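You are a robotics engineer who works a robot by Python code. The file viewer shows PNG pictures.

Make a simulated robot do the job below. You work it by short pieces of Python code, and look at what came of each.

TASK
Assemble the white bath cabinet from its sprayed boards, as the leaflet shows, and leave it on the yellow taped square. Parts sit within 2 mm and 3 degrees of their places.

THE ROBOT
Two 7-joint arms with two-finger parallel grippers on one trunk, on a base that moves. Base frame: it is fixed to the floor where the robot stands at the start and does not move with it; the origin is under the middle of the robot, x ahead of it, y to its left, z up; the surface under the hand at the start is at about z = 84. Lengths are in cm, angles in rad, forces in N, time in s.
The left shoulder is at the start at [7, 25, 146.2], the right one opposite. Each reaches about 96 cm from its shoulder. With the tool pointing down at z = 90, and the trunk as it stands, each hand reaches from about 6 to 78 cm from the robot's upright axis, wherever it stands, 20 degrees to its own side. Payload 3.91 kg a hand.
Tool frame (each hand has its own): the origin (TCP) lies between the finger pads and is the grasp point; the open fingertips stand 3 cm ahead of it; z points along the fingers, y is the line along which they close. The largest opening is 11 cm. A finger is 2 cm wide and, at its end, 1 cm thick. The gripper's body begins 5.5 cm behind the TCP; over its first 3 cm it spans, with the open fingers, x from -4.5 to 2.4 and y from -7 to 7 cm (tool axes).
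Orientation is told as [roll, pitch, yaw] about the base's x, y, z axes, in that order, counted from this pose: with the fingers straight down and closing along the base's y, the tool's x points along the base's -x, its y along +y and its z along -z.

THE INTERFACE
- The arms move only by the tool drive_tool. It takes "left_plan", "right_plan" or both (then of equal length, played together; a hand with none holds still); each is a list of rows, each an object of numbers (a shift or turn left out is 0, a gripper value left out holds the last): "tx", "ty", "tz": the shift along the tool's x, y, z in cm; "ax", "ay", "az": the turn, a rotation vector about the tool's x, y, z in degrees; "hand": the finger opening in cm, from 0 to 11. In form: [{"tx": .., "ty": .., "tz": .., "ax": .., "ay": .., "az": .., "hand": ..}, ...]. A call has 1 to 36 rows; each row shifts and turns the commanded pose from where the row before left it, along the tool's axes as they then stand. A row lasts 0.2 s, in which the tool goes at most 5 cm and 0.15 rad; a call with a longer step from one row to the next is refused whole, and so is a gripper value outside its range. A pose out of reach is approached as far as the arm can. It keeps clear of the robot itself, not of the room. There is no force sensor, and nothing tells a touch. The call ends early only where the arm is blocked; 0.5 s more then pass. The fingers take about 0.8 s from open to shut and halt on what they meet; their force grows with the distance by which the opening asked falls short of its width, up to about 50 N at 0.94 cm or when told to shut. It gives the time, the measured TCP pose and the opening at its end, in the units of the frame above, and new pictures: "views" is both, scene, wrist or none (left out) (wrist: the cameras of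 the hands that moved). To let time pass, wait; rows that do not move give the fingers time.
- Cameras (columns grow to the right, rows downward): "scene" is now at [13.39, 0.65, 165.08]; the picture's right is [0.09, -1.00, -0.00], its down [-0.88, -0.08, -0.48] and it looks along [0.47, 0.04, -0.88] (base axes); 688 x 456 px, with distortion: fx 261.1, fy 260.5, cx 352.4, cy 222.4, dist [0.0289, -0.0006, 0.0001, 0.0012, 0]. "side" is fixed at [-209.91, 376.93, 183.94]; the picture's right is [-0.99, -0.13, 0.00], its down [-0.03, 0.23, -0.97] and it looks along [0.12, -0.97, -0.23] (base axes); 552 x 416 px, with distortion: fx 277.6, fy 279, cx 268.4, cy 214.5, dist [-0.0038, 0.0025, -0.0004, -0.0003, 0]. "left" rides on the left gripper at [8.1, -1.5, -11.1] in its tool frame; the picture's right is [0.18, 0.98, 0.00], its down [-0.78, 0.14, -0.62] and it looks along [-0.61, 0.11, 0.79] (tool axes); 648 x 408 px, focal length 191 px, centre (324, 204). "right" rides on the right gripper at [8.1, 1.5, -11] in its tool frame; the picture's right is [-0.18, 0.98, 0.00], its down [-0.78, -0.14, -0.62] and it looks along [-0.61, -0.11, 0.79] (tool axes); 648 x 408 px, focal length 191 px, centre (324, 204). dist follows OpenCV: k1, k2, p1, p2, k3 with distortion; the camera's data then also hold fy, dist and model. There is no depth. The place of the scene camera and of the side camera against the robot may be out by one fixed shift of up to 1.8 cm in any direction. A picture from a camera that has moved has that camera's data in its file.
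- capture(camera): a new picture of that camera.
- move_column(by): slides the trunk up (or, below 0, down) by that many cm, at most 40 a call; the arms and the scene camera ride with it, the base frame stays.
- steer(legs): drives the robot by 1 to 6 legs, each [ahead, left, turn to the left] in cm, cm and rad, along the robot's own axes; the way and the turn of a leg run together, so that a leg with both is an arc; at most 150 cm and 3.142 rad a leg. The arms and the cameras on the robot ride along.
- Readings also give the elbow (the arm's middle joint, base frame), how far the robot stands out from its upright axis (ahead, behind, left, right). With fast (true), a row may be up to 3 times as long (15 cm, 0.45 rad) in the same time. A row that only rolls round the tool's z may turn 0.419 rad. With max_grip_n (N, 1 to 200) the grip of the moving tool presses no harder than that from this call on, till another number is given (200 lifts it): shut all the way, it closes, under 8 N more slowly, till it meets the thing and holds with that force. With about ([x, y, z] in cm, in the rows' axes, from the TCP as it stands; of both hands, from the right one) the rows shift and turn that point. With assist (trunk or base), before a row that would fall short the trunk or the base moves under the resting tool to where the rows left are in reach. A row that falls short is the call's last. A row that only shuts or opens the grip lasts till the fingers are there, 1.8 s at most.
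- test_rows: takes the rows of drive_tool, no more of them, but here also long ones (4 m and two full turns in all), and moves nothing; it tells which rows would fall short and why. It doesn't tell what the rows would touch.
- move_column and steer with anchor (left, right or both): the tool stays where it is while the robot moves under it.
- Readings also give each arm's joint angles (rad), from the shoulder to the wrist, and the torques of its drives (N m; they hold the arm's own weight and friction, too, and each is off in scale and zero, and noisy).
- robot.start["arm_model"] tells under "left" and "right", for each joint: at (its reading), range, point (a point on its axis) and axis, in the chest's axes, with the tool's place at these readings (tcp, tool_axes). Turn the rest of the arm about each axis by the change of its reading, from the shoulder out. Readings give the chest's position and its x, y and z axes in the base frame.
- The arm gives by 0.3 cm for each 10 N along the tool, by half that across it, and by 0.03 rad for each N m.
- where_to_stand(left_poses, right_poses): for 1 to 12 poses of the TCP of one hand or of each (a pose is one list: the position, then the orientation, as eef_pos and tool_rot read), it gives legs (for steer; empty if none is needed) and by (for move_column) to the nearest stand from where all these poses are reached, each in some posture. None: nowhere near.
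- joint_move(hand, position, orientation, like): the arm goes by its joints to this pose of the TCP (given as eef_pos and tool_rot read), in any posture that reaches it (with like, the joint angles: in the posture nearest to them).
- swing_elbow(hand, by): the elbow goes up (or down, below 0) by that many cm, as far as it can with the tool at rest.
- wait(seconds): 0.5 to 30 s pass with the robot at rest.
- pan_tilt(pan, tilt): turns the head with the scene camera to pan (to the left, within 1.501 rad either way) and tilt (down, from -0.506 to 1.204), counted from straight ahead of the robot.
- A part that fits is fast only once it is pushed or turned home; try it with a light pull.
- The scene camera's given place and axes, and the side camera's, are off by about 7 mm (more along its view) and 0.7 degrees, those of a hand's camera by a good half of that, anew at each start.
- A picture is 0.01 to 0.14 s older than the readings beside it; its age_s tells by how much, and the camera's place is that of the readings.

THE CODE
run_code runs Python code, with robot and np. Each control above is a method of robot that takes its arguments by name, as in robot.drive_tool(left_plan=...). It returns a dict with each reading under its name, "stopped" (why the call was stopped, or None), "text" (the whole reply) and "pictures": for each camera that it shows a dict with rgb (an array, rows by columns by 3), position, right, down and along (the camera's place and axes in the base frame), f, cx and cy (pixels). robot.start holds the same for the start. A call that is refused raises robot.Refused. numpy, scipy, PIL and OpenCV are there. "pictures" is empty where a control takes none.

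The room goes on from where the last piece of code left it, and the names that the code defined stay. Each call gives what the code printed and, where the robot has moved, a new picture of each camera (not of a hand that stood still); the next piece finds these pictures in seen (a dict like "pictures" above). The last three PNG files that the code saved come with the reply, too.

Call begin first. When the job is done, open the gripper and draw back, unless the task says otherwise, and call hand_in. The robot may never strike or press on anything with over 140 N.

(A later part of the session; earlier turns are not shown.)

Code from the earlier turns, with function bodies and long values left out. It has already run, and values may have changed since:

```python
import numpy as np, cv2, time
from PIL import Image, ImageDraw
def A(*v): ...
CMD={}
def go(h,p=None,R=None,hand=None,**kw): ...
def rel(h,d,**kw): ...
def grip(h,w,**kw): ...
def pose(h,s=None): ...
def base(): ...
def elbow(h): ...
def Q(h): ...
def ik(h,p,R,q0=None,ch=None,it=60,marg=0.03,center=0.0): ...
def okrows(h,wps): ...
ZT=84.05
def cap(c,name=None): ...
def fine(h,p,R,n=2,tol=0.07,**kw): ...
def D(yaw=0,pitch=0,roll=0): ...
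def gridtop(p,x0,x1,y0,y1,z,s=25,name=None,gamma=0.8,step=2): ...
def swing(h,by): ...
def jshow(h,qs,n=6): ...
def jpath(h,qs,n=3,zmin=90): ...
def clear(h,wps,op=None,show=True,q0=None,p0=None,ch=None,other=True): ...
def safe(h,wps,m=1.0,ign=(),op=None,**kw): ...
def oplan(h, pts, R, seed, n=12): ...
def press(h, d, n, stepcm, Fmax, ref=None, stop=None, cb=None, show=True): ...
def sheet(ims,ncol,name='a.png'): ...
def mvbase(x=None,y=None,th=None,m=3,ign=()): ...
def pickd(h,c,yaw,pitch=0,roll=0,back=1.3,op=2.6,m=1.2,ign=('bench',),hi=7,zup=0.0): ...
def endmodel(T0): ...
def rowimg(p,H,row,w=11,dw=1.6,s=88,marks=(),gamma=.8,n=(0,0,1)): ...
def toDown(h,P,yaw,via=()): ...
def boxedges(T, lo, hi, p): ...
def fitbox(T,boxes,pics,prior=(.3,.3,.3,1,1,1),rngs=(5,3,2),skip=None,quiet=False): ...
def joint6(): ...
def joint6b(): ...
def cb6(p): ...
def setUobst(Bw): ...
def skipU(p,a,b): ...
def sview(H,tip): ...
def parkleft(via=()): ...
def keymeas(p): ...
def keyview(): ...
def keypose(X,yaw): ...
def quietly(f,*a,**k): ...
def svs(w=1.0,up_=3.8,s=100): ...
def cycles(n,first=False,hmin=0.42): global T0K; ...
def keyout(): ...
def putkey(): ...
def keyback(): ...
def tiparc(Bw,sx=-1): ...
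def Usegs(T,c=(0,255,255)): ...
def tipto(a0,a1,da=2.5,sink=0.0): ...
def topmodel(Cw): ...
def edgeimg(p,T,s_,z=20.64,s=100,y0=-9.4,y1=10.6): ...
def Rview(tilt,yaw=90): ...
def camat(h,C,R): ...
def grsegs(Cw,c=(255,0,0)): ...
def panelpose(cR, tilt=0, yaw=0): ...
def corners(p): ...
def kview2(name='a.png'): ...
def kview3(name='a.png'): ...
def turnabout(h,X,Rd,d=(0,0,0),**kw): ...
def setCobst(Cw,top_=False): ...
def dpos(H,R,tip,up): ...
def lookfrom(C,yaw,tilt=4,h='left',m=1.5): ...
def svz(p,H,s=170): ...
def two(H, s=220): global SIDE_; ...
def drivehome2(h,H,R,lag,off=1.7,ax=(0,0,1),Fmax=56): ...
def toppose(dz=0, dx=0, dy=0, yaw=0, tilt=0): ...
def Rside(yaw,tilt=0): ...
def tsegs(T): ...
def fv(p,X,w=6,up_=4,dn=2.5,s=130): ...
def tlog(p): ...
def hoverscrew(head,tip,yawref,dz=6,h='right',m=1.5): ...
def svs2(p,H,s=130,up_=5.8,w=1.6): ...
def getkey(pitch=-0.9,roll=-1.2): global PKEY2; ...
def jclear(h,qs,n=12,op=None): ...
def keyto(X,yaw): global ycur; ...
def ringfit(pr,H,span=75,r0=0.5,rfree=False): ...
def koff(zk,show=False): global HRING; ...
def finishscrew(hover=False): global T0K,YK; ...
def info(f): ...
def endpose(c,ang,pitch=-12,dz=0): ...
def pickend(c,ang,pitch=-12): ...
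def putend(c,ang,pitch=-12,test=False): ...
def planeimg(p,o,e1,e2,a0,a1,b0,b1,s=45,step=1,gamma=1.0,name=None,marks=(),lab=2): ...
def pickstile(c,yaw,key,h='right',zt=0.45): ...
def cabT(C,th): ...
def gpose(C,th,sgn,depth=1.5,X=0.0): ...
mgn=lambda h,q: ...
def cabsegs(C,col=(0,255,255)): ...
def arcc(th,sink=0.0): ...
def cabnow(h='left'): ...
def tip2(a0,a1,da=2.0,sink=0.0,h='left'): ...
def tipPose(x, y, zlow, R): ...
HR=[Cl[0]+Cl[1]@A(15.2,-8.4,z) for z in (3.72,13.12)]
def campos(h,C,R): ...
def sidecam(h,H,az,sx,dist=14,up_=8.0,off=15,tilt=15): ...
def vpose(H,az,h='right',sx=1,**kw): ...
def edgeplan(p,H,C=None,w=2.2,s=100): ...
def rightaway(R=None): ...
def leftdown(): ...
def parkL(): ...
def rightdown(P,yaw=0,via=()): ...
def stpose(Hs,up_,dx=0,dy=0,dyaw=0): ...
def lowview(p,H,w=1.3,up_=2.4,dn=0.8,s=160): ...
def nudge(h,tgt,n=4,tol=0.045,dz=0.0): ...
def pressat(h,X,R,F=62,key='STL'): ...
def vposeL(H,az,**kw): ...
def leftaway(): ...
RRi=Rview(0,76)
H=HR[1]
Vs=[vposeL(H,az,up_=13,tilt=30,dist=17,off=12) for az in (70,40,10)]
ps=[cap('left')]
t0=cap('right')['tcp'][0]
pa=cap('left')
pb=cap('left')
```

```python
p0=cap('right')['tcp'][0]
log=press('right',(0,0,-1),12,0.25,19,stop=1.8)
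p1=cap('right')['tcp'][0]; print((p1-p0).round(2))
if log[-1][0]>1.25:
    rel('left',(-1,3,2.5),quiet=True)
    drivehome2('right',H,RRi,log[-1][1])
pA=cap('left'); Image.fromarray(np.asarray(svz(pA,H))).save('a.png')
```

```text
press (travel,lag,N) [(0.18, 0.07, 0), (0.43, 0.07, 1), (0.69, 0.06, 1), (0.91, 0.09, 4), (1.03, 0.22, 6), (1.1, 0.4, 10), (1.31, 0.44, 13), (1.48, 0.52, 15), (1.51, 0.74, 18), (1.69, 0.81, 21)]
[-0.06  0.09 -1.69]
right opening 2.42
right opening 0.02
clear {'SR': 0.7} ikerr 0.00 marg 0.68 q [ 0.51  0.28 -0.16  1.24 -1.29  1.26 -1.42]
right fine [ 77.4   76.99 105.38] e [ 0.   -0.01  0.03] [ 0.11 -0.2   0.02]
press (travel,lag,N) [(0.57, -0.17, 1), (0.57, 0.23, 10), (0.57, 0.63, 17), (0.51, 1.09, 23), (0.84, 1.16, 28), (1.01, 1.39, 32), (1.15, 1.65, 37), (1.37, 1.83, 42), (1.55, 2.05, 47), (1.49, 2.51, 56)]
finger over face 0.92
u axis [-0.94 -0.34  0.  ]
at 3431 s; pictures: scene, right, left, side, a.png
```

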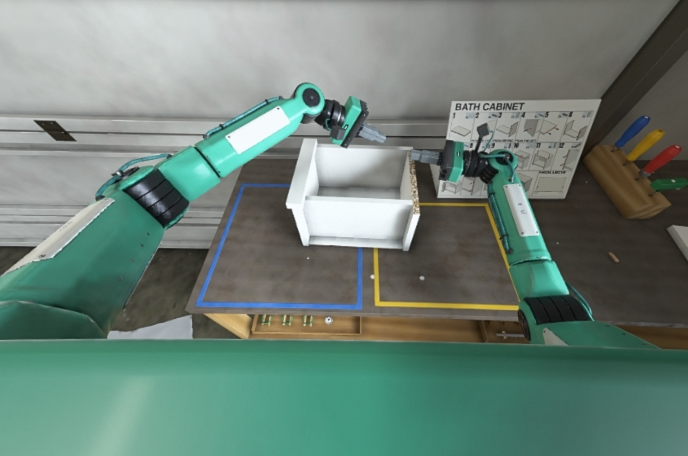

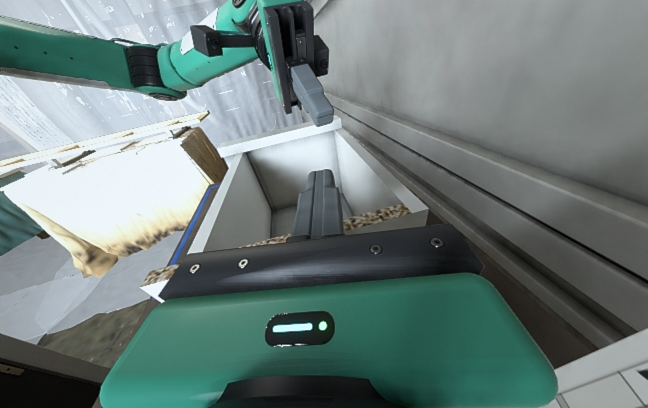

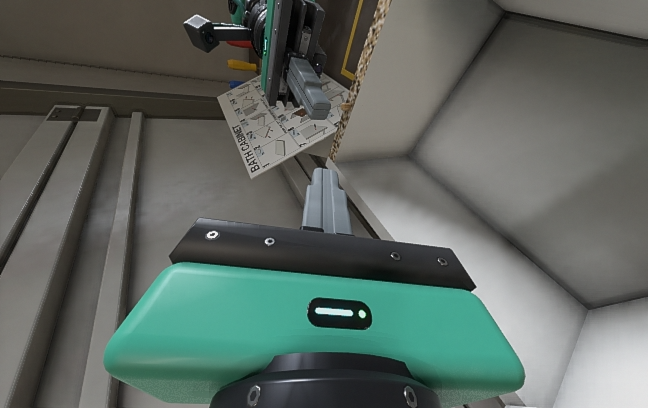

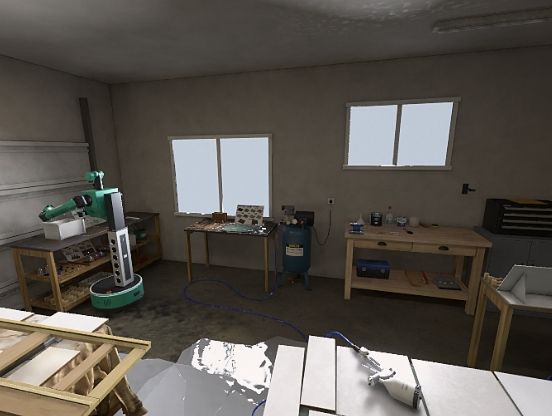

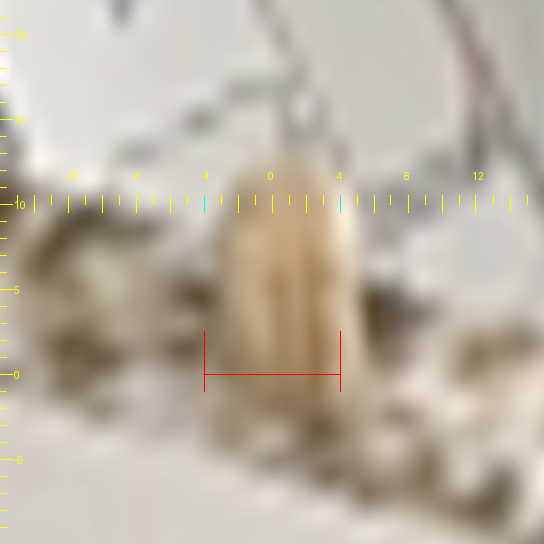

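```python
P,R=pose('left'); safe('left',[(P+A(-4,14,8),R)],m=2,op=0,quiet=True)
P,R=pose('right'); safe('right',[(P+A(-1,-3,7),R)],m=0.5,quiet=True)
rightdown(A(58,50,112),10,via=[A(66,68,118)]); print(Q('right').round(2))
grip('right',2.6,max_grip_n=200)
safe('right',[(A(58,28,100),D(10))],m=2,op=2.6,quiet=True)
pickd('right',A(60,20.9),10,zup=-0.05)
sheet(pickd.ims,3)
```

```text
[ 0.72  1.2  -0.59  1.98  1.37 -1.82  0.45]
right opening 2.59
dowel [59.97 20.89] -170.8 len 3.18
dowel [59.91 20.96] -170.2 len 3.28
right fine [58.62 20.68 88.04] e [-0.01 -0.06  0.06] [ 0.03 -0.07  0.06]
at [-0.1   0.16  0.03]
right opening 0.6
held 0.6
tip [-2.86  0.    2.56] dir [-1.  0.  0.]
at 3453 s; pictures: scene, right, left, side, a.png
```

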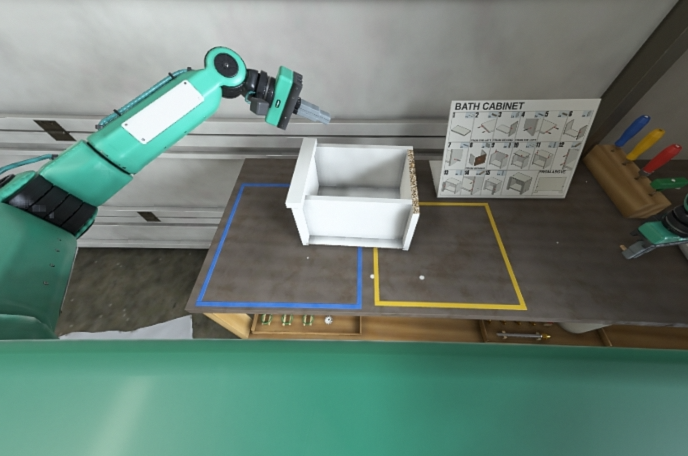

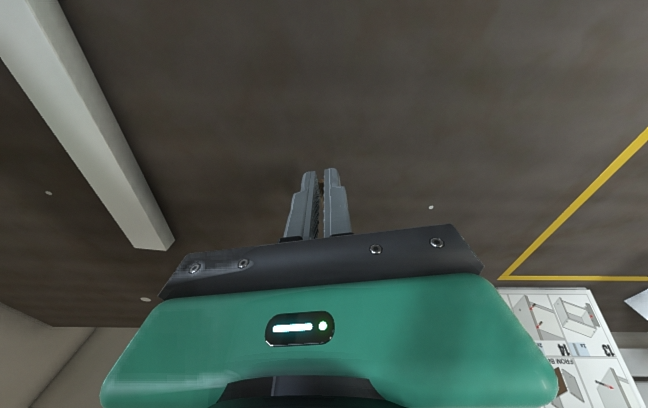

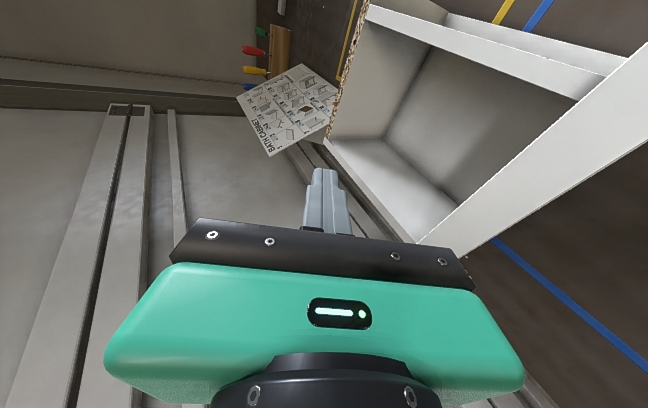

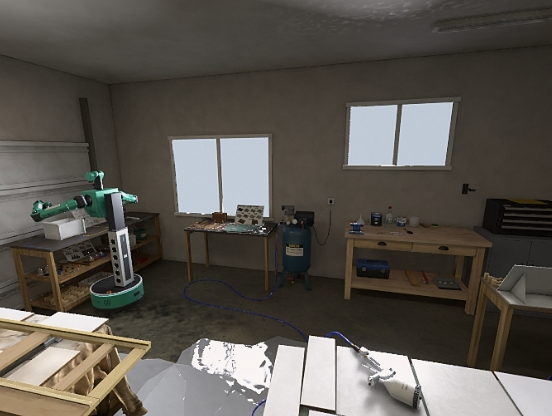

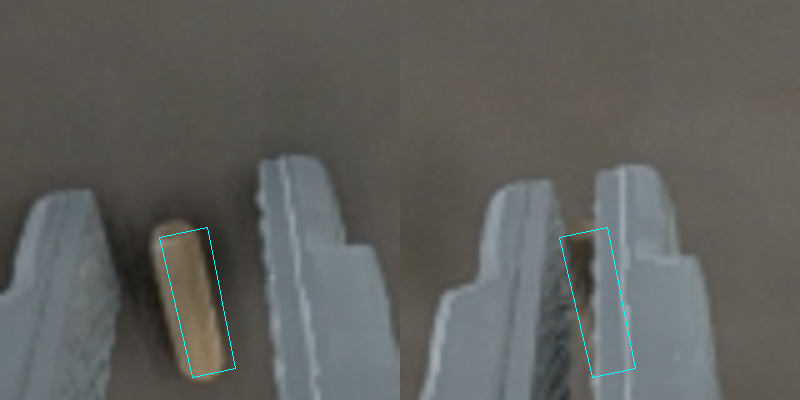

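```python
tipR=pickd.tip.copy()
safe('right',[(A(58,30,104),D(10)),(A(60,56,114),D(0))],m=2,quiet=True)
H=HR[0]+A(-0.1,0.05,0)
Ph=dpos(H,RRi,tipR,6)
w=oplan('right',[A(62,68,118),Ph+A(-1,-1,4),Ph],RRi,[0.4,0.49,-0.27,1.64,-1.13,1.15,-1.23])
safe('right',w,m=2,quiet=True); print(Q('right').round(2))
safe('right',[(dpos(H,RRi,tipR,0.9),RRi)],m=0.3,step=1.5,quiet=True); fine('right',dpos(H,RRi,tipR,0.55),RRi)
Vs=[vposeL(H,az,up_=13,tilt=30,dist=17,off=12) for az in (72,42,12)]
w=[(Vs[0][0]+A(-1,4,5),Vs[0][1])]+Vs
print(okrows('left',w)); clear('left',w,op=0)
```

```text
[ 1.29  1.   -1.78  1.74 -2.78 -0.64  0.87]
right fine [ 67.71  76.54 105.5 ] e [0.01 0.01 0.04] [-0.21 -0.01 -0.06]
(True, 'every row is in reach')
clear {'B': 3.8, 'arm': 4.7} ikerr 0.00 marg 0.44 q [ 0.79  0.3  -1.22  2.03  0.02 -1.34  2.56]
at 3467 s; pictures: scene, right, side
```

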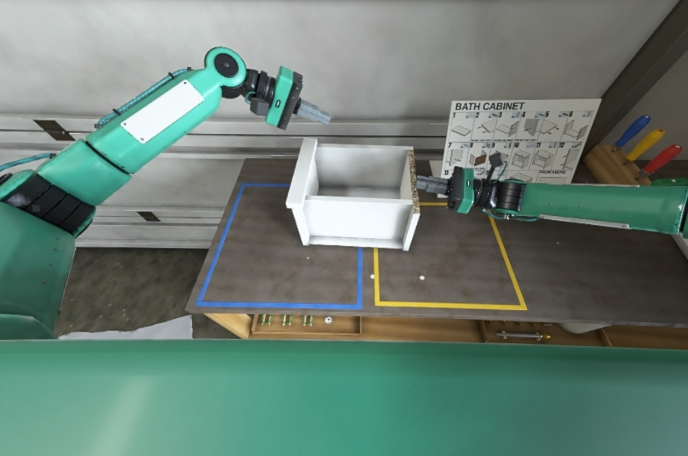

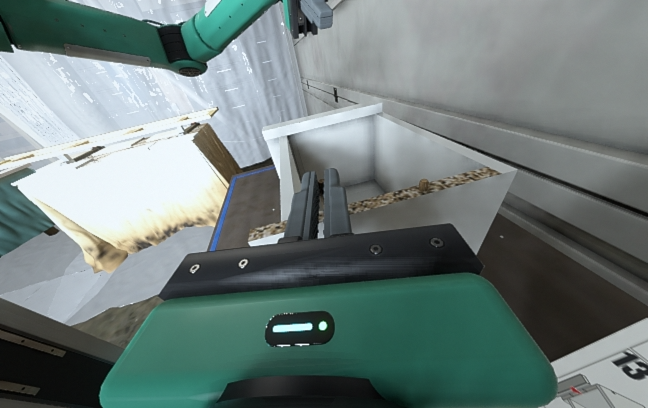

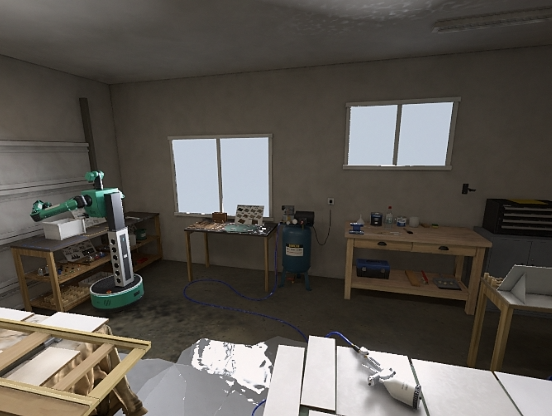

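```python
print(Q('right').round(2),elbow('right'))
rel('right',(0,0,1.5),quiet=True)
swing('right',-10); print(Q('right').round(2),elbow('right'))
P,R=CMD['right']; print(okrows('right',[(P-A(0,0,6),R),(P+A(0,0,3),R)])); clear('right',[(P-A(0,0,3),R)])
```

```text
[ 1.32  0.93 -1.96  1.65 -2.6  -0.74  0.65] [ 39.95  36.66 125.97]
right elbow [ 37.98  35.69 122.94] [ 1.15  0.97 -1.68  1.67 -2.84 -0.67  0.84]
[ 1.15  0.97 -1.68  1.67 -2.84 -0.67  0.84] [ 37.98  35.69 122.94]
(True, 'every row is in reach')
clear {'B': 1.9, 'SR': 0.9} ikerr 0.00 marg 0.03 q [ 1.1   0.93 -1.69  1.59 -2.83 -0.72  0.8 ]
at 3468 s; pictures: scene, right, side
```

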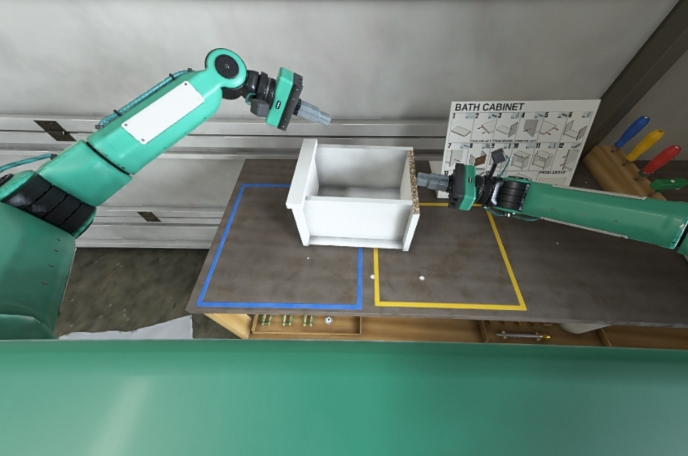

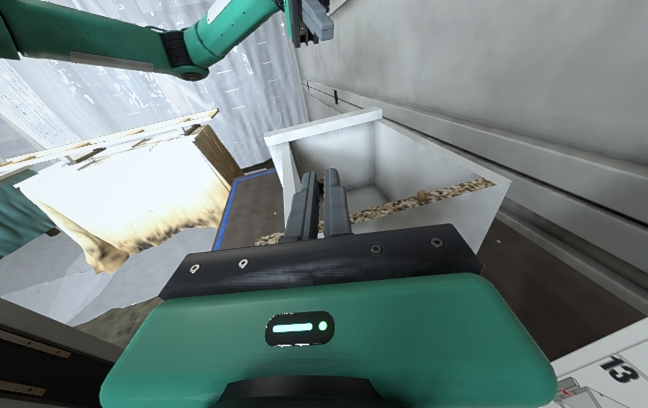

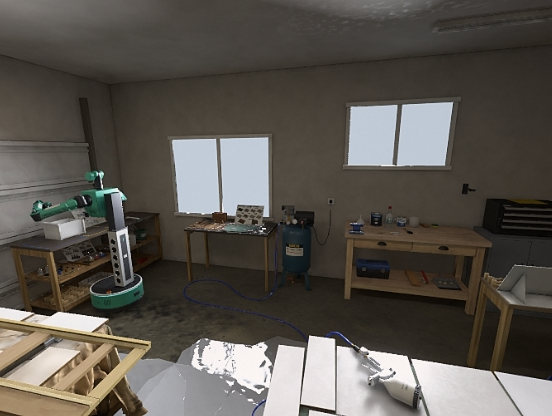

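```python
swing('right',9); print(Q('right').round(2),elbow('right'))
go('right',dpos(H,RRi,tipR,0.9),RRi,step=1,quiet=True); fine('right',dpos(H,RRi,tipR,0.55),RRi); print(Q('right').round(2))
safe('left',[w[0]],m=2,op=0,quiet=True)
ps=[]
for V in Vs:
    safe('left',[V],m=2,op=0,quiet=True); ps.append(cap('left'))
sheet([np.asarray(svz(p,H,s=137)) for p in ps]+[edgeplan(p,H) for p in ps],3)
```

```text
right elbow [ 42.93  38.21 131.64] [ 1.55  0.86 -2.28  1.66 -2.33 -0.83  0.48]
[ 1.55  0.86 -2.28  1.66 -2.33 -0.83  0.48] [ 42.93  38.21 131.64]
right fine [ 67.7   76.53 105.39] e [-0.    0.01 -0.07] [0.3  0.05 0.07]
[ 1.51  0.85 -2.26  1.64 -2.33 -0.86  0.46]
u axis [-0.95 -0.32  0.  ]
u axis [-0.66 -0.75  0.  ]
u axis [-0.2  -0.98  0.  ]
at 3478 s; pictures: scene, right, left, side, a.png
```

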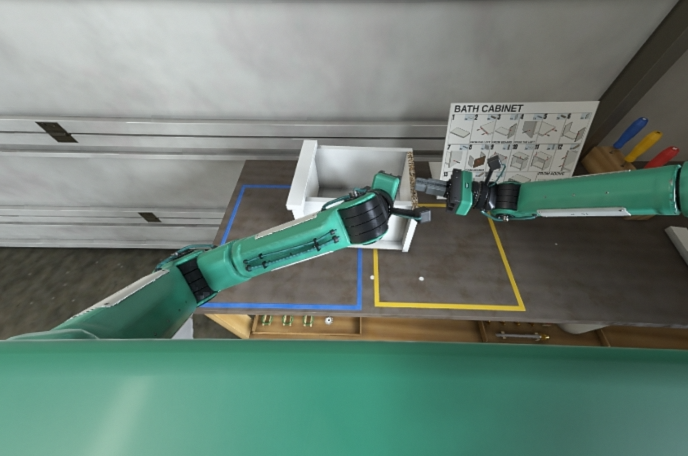

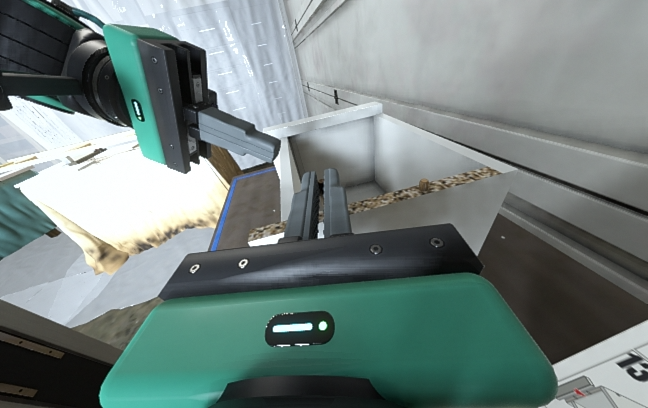

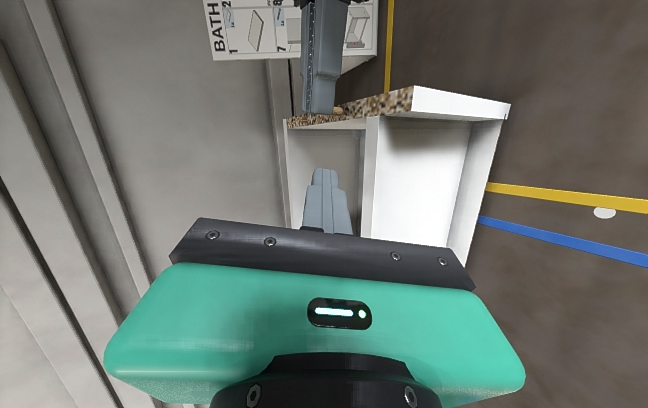

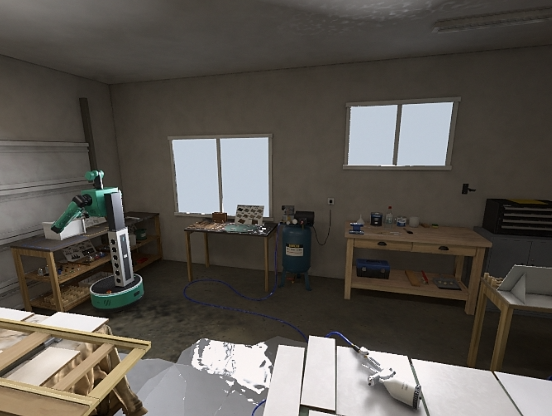

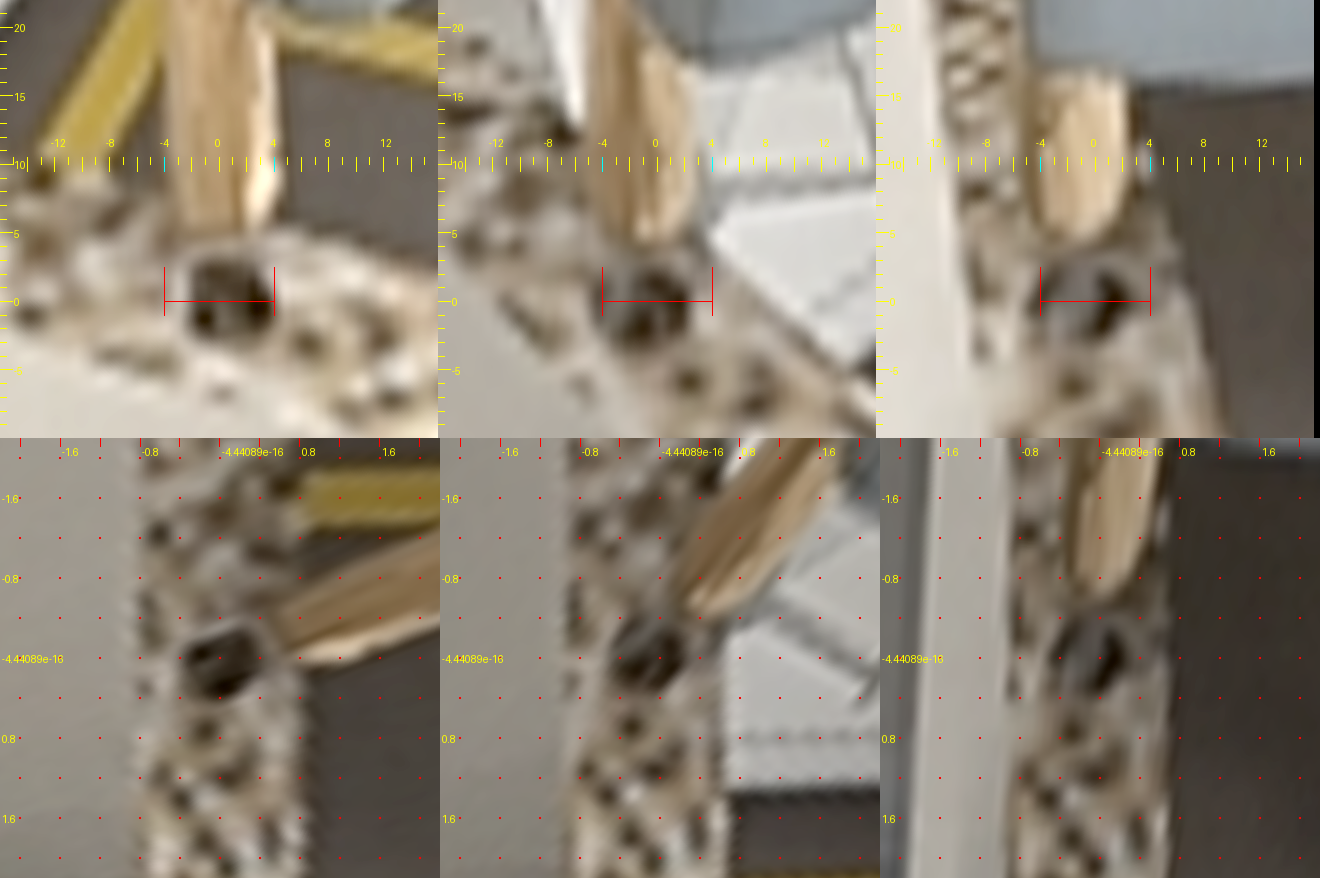

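```python
rel('right',(-0.03,0,0),quiet=True)
p0=cap('right')['tcp'][0]
log=press('right',(0,0,-1),12,0.25,19,stop=1.9)
p1=cap('right')['tcp'][0]; print((p1-p0).round(2))
if log[-1][0]>1.35:
    rel('left',(-1,3,2.5),quiet=True)
    drivehome2('right',H,RRi,log[-1][1])
pA=cap('left'); Image.fromarray(np.asarray(svz(pA,H))).save('a.png')
```

```text
press (travel,lag,N) [(0.28, -0.03, 0), (0.48, 0.02, 1), (0.7, 0.05, 0), (0.88, 0.12, 3), (1.11, 0.14, 5), (1.3, 0.2, 5), (1.43, 0.32, 9), (1.64, 0.36, 13), (1.79, 0.46, 14), (1.81, 0.69, 17), (2.09, 0.66, 20)]
[ 0.04  0.09 -2.09]
right opening 2.42
right opening 0.0
clear {'B': 1.9, 'SR': 0.7} ikerr 0.00 marg 0.31 q [ 1.46  0.81 -2.25  1.58 -2.32 -0.86  0.45]
right fine [ 67.95  77.4  105.29] e [ 0.05  0.04 -0.06] [ 0.19 -0.09  0.09]
press (travel,lag,N) [(0.43, -0.03, 3), (0.35, 0.45, 8), (0.41, 0.79, 19), (0.58, 1.02, 24), (0.73, 1.27, 30), (0.88, 1.52, 33), (1.2, 1.6, 39), (1.34, 1.86, 43), (1.54, 2.06, 51), (1.6, 2.4, 57)]
finger over face 0.73
u axis [-0.34 -0.94  0.  ]
at 3502 s; pictures: scene, right, left, side, a.png
```

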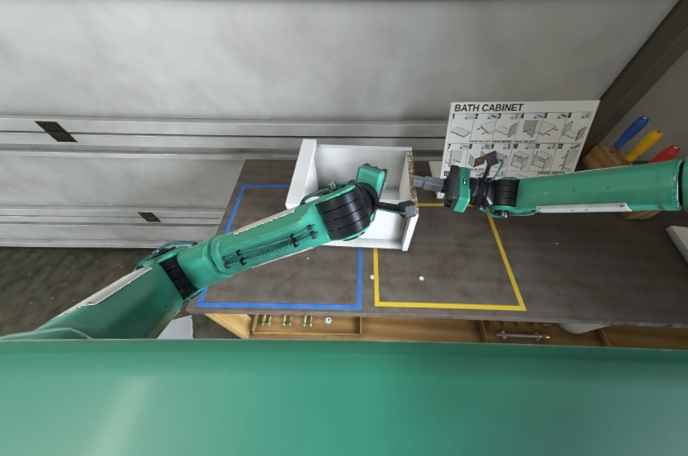

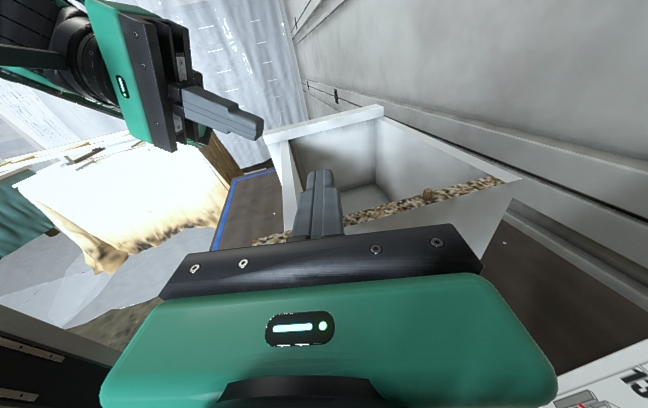

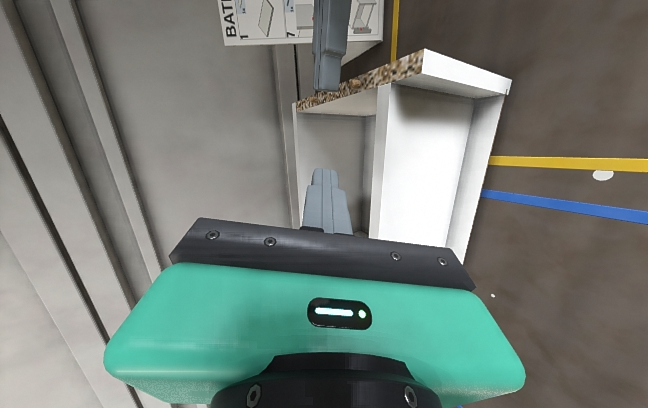

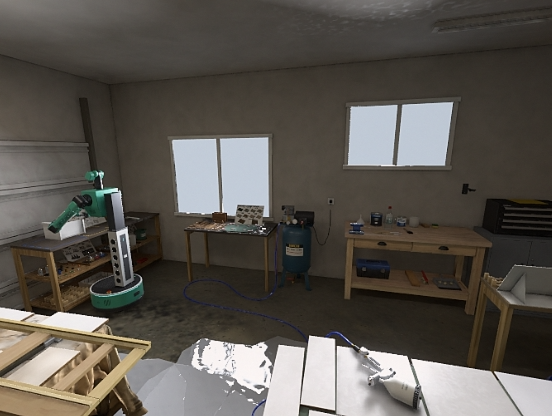

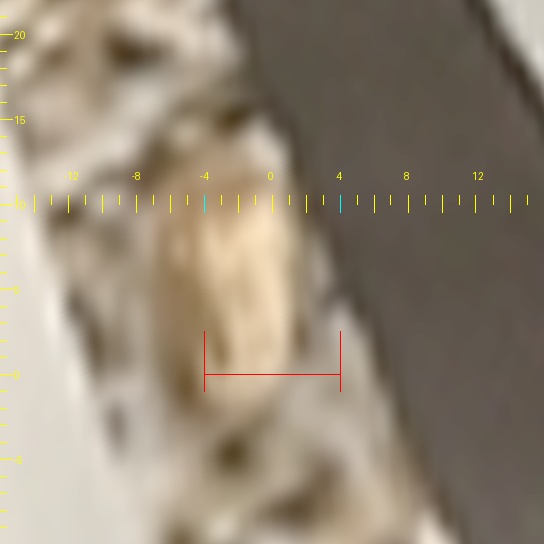

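```python
P,R=pose('left'); safe('left',[(P+A(-3,10,8),R)],m=2,op=0,quiet=True)
MR=(HR[0]+HR[1])/2
Rv=Rview(0,76); C=MR+A(-4,-21,1.5); Pv=campos('right',C,Rv)
P,R=pose('right')
w=[(P+A(0,-8,2),R),(A(Pv[0],Pv[1],P[2]),Rv),(Pv,Rv)]
print(okrows('right',w)); clear('right',w,op=0)
safe('right',w,m=1.5,op=0,quiet=True)
pr=cap('right')
sheet([np.asarray(svz(pr,H_)) for H_ in HR],2)
```

```text
(True, 'every row is in reach')
clear {'B': 4.8, 'SR': 3.9} ikerr 0.00 marg 0.21 q [ 1.32  0.75 -2.31  1.22 -2.37 -1.16  0.52]
u axis [1.   0.05 0.  ]
u axis [ 0.93 -0.37  0.  ]
at 3507 s; pictures: scene, right, left, side, a.png
```

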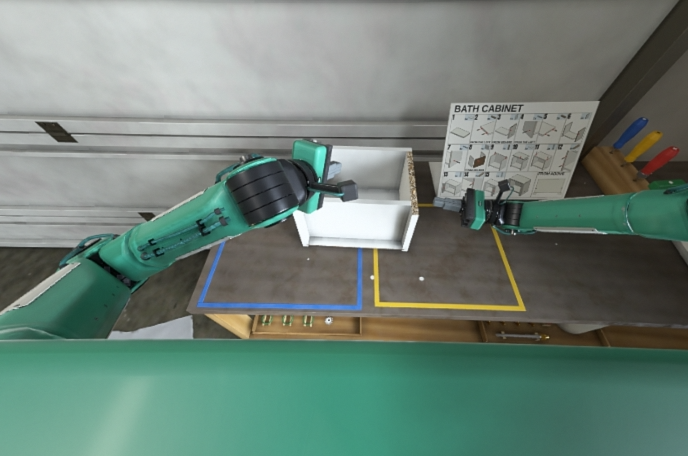

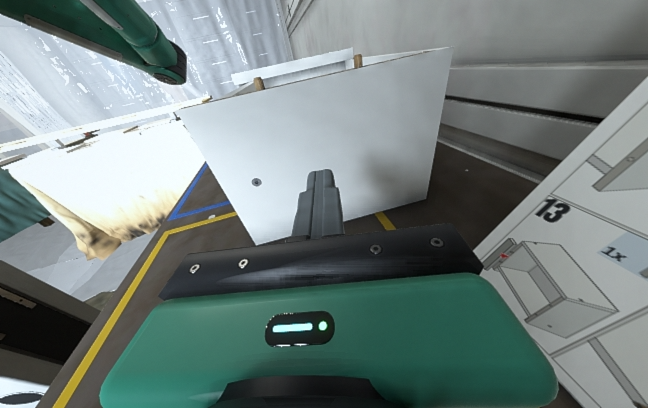

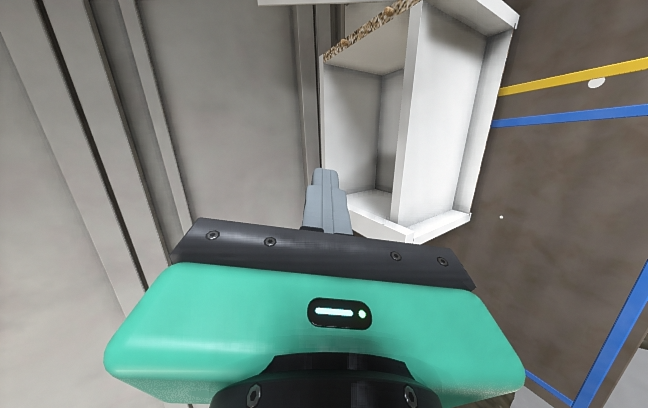

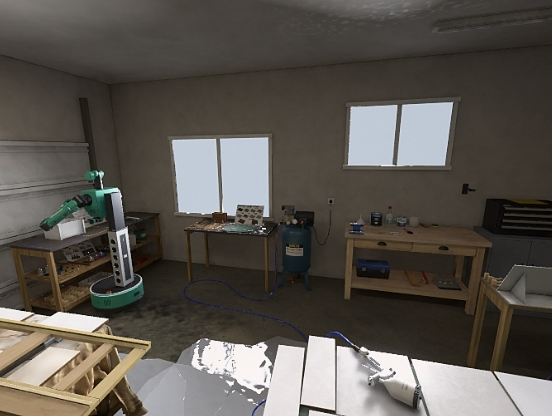

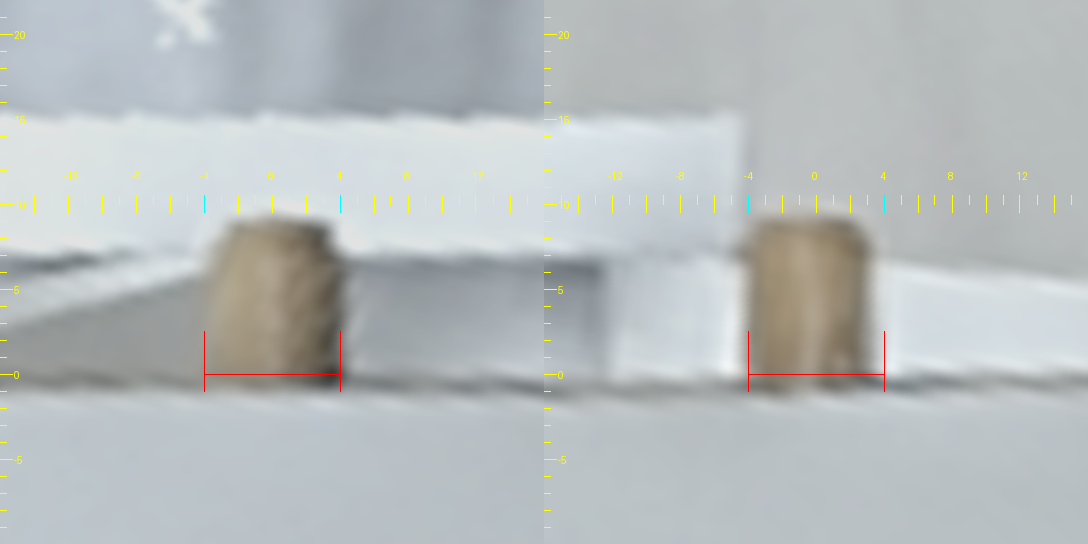

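```python
P,R=pose('right')
safe('right',[(P+A(-4,-4,10),R),(A(60,60,116),R)],m=1.5,op=0,quiet=True); print(Q('right').round(2))
leftaway()
w=oplan('right',[A(60,58,118),A(58,56,116)],D(0),[1.3,0.9,-1.3,1.7,1.5,-1.6,0.8])
print(okrows('right',w)); clear('right',w,op=0)
```

```text
[ 1.81  1.36 -2.32  1.83 -2.83 -0.95  0.93]
UNSAFE {} left hand would fall short: row 1 (row 1: joint 4 at its end (1 is at the shoulder); short by 0.8 cm and 0.0 rad; another posture of the arm reaches the last pose; with assist the robot looks for a place from which the rows are in reach)
Traceback (most recent call last):
  File "code407", line 3, in <module>
    leftaway()
    ~~~~~~~~^^
  File "code392", line 8, in leftaway
    safe('left',[(P+A(-2,4,7),R0_),(A(b[0]+55,b[1]+26,125),R)],m=1.5,op=0,quiet=True)
    ~~~~^^^^^^^^^^^^^^^^^^^^^^^^^^^^^^^^^^^^^^^^^^^^^^^^^^^^^^^^^^^^^^^^^^^^^^^^^^^^^
RuntimeError: unsafe
at 3508 s; pictures: scene, right, side
```

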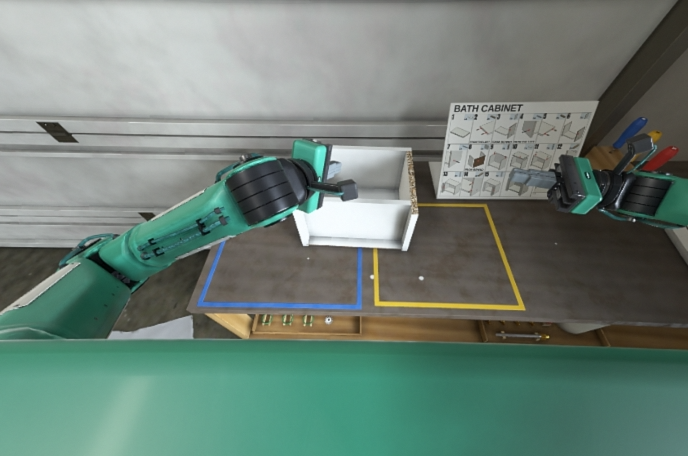

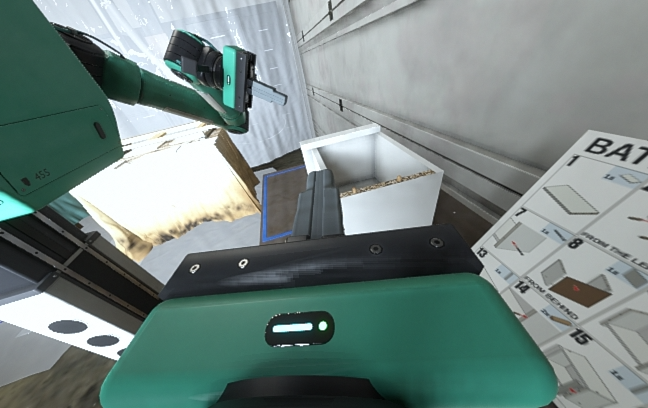

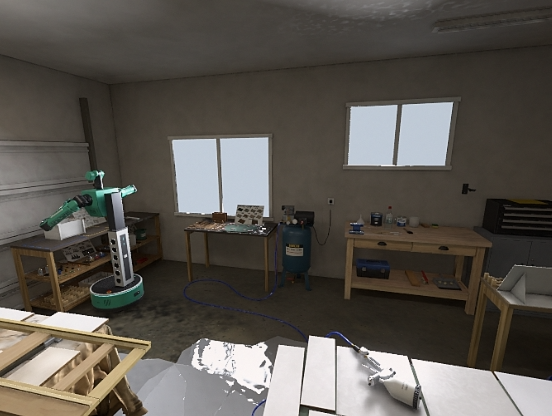

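```python
print(pose('left')[0].round(1),Q('left').round(2))
b=base()
w=oplan('left',[A(66,98,120),A(b[0]+54,b[1]+14,119)],D(0),[1.45,0.67,-1.31,2.02,1.56,-1.78,1.34])
print(okrows('left',w)); clear('left',w,op=0)
safe('left',w,m=2,op=0,quiet=True)
w=oplan('right',[A(60,58,118),A(58,56,116)],D(0),[1.3,0.9,-1.3,1.7,1.5,-1.6,0.8])
print(okrows('right',w)); clear('right',w,op=0)
```

```text
[ 58.6  99.1 119.2] [ 0.81  0.57 -0.96  2.43  0.31 -1.51  2.47]
(True, 'every row is in reach')
clear {} ikerr 0.00 marg 0.08 q [ 1.3   0.58 -1.11  1.88  1.44 -1.93  1.21]
(False, "right hand would fall short: row 11, 12 (row 11: the arm would meet the robot's body; short by 0.4 cm and 0.279 rad; another posture of the arm reaches the last pose; with assist the robot looks for a place from which the rows are in reach)")
clear {} ikerr 10.78 marg 0.03 q [ 1.18 -0.37  1.1   1.86 -1.3  -1.98 -1.34]
at 3512 s; pictures: scene, right, left, side
```

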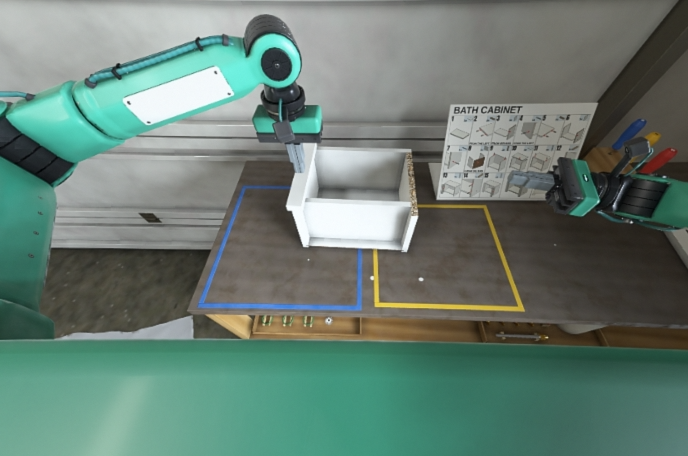

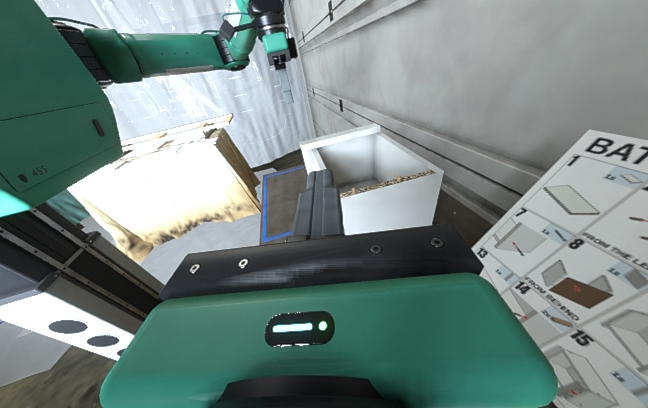

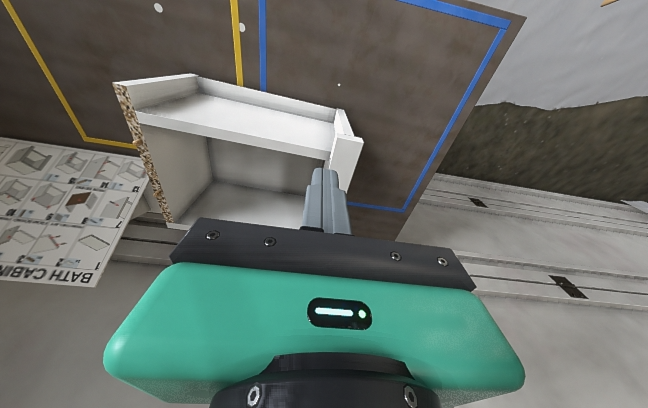

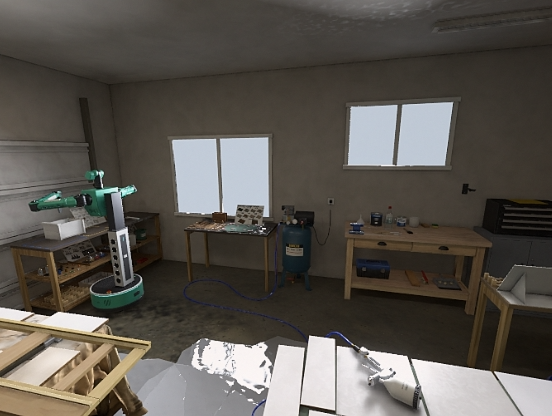

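```python
mvbase(-6,88,0,m=2)
q0=Q('right'); b=base()
qt,e=ik('right',A(b[0]+54,b[1]-32,116),D(0),q0=np.array([1.3,0.9,-1.3,1.7,1.5,-1.6,0.8])); print(qt.round(2),e)
qa=np.r_[(q0[:4]+qt[:4])/2,-2.5,-0.45,0.9]; qb=np.r_[qt[:4],1.3,-0.5,0.8]
jshow('right',[qa,qb,qt],n=4); jclear('right',[qa,qb,qt],op=0)
```

```text
baseW [-6.03 88.3  -0.26]
[ 1.37  1.04 -1.28  1.92  1.51 -1.71  0.86] 4.3050677256696444e-08
[ 48.74  57.54 118.94] z [0.34 0.94 0.02] x [-0.02 -0.02  1.  ] minz 113.3 elb [ 12.  25. 134.] wr [ 42.  40. 119.]
[ 51.89  59.63 121.85] z [0.41 0.91 0.05] x [-0.03 -0.04  1.  ] minz 115.6 elb [ 14.  25. 134.] wr [ 44.  42. 121.]
[ 54.55  61.7  124.74] z [0.47 0.88 0.08] x [-0.02 -0.08  1.  ] minz 117.9 elb [ 16.  26. 134.] wr [ 46.  45. 123.]
[ 56.71  63.68 127.53] z [0.53 0.84 0.1 ] x [-0.   -0.11  0.99] minz 120.2 elb [ 17.  27. 133.] wr [ 47.  48. 126.]
[ 61.33  61.49 134.37] z [0.73 0.6  0.33] x [ 0.37 -0.76  0.53] minz 122.2 elb [ 19.  27. 133.] wr [ 47.  50. 128.]
[ 65.31  59.07 134.19] z [0.92 0.35 0.2 ] x [ 0.4  -0.85 -0.34] minz 124.3 elb [ 20.  28. 132.] wr [ 48.  52. 130.]
[ 65.58  61.38 129.98] z [ 0.92  0.36 -0.14] x [ 0.   -0.37 -0.93] minz 120.2 elb [ 21.  29. 131.] wr [ 48.  55. 133.]
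[ 60.96  68.54 128.48] z [ 0.68  0.64 -0.34] x [-0.58  0.2  -0.79] minz 123.3 elb [ 23.  30. 130.] wr [ 48.  56. 135.]
[ 59.32  66.26 123.46] z [ 0.6   0.52 -0.61] x [-0.75  0.11 -0.65] minz 118.0 elb [ 23.  30. 130.] wr [ 48.  56. 135.]
[ 56.34  63.34 119.46] z [ 0.44  0.37 -0.82] x [-0.89  0.04 -0.46] minz 114.3 elb [ 23.  30. 130.] wr [ 48.  56. 135.]
[ 52.4   59.95 116.89] z [ 0.23  0.19 -0.95] x [-0.97  0.01 -0.24] minz 112.6 elb [ 23.  30. 130.] wr [ 48.  56. 135.]
[ 47.97  56.3  116.  ] z [ 0.  0. -1.] x [-1.  0. -0.] minz 113.0 elb [ 23.  30. 130.] wr [ 48.  56. 135.]
{}
at 3514 s; pictures: scene, right, left, side
```

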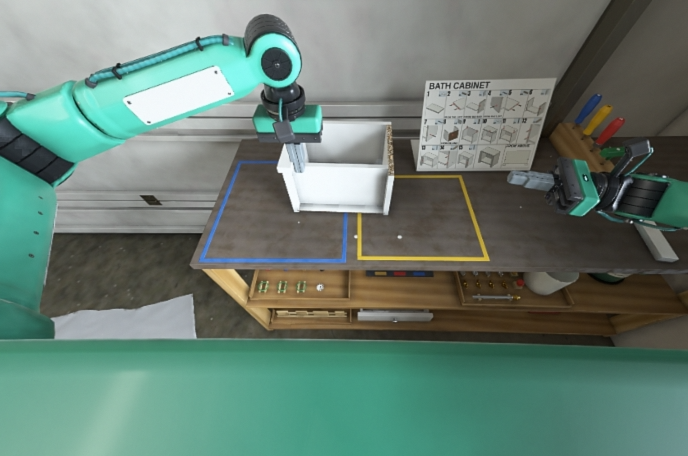

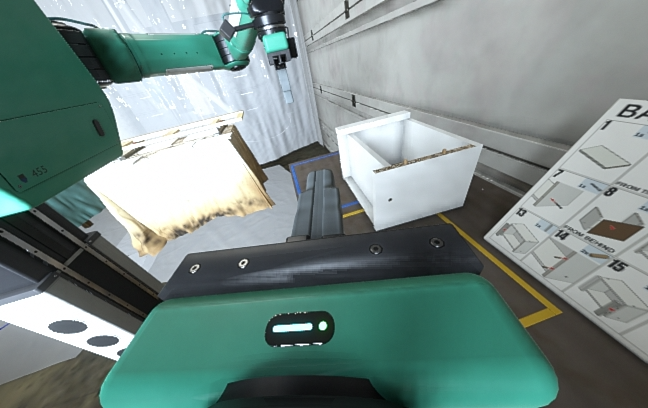

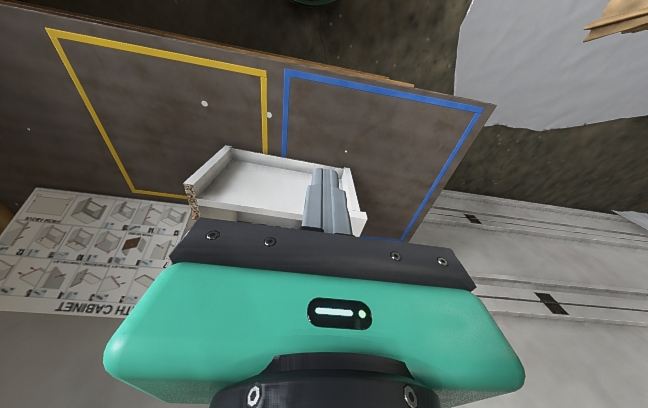

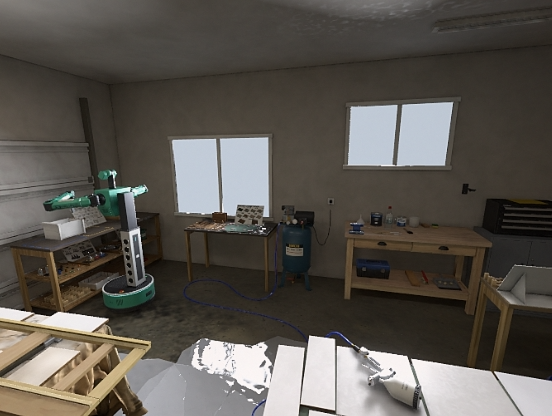

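```python
jpath('right',[qa,qb,qt],n=3)
grip('right',6.0,max_grip_n=200)
mvbase(0,52,0,m=2)
safe('right',[(A(58,2,103),D(-8))],m=2,quiet=True)
pr=cap('right')
gridtop(pr,42,76,-12,12,ZT+1.85,s=25,name='a.png');
```

```text
right pos [ 48.06  56.38 117.05] err [0. 0. 0.] aerr [0. 0. 0.] open 0.0 q [ 1.38  1.05 -1.29  1.94  1.52 -1.7   0.87] elb [ 22.  30. 131.]
right opening 5.95
baseW [ 0.29 51.37  0.19]
at 3534 s; pictures: scene, right, left, side, a.png
```

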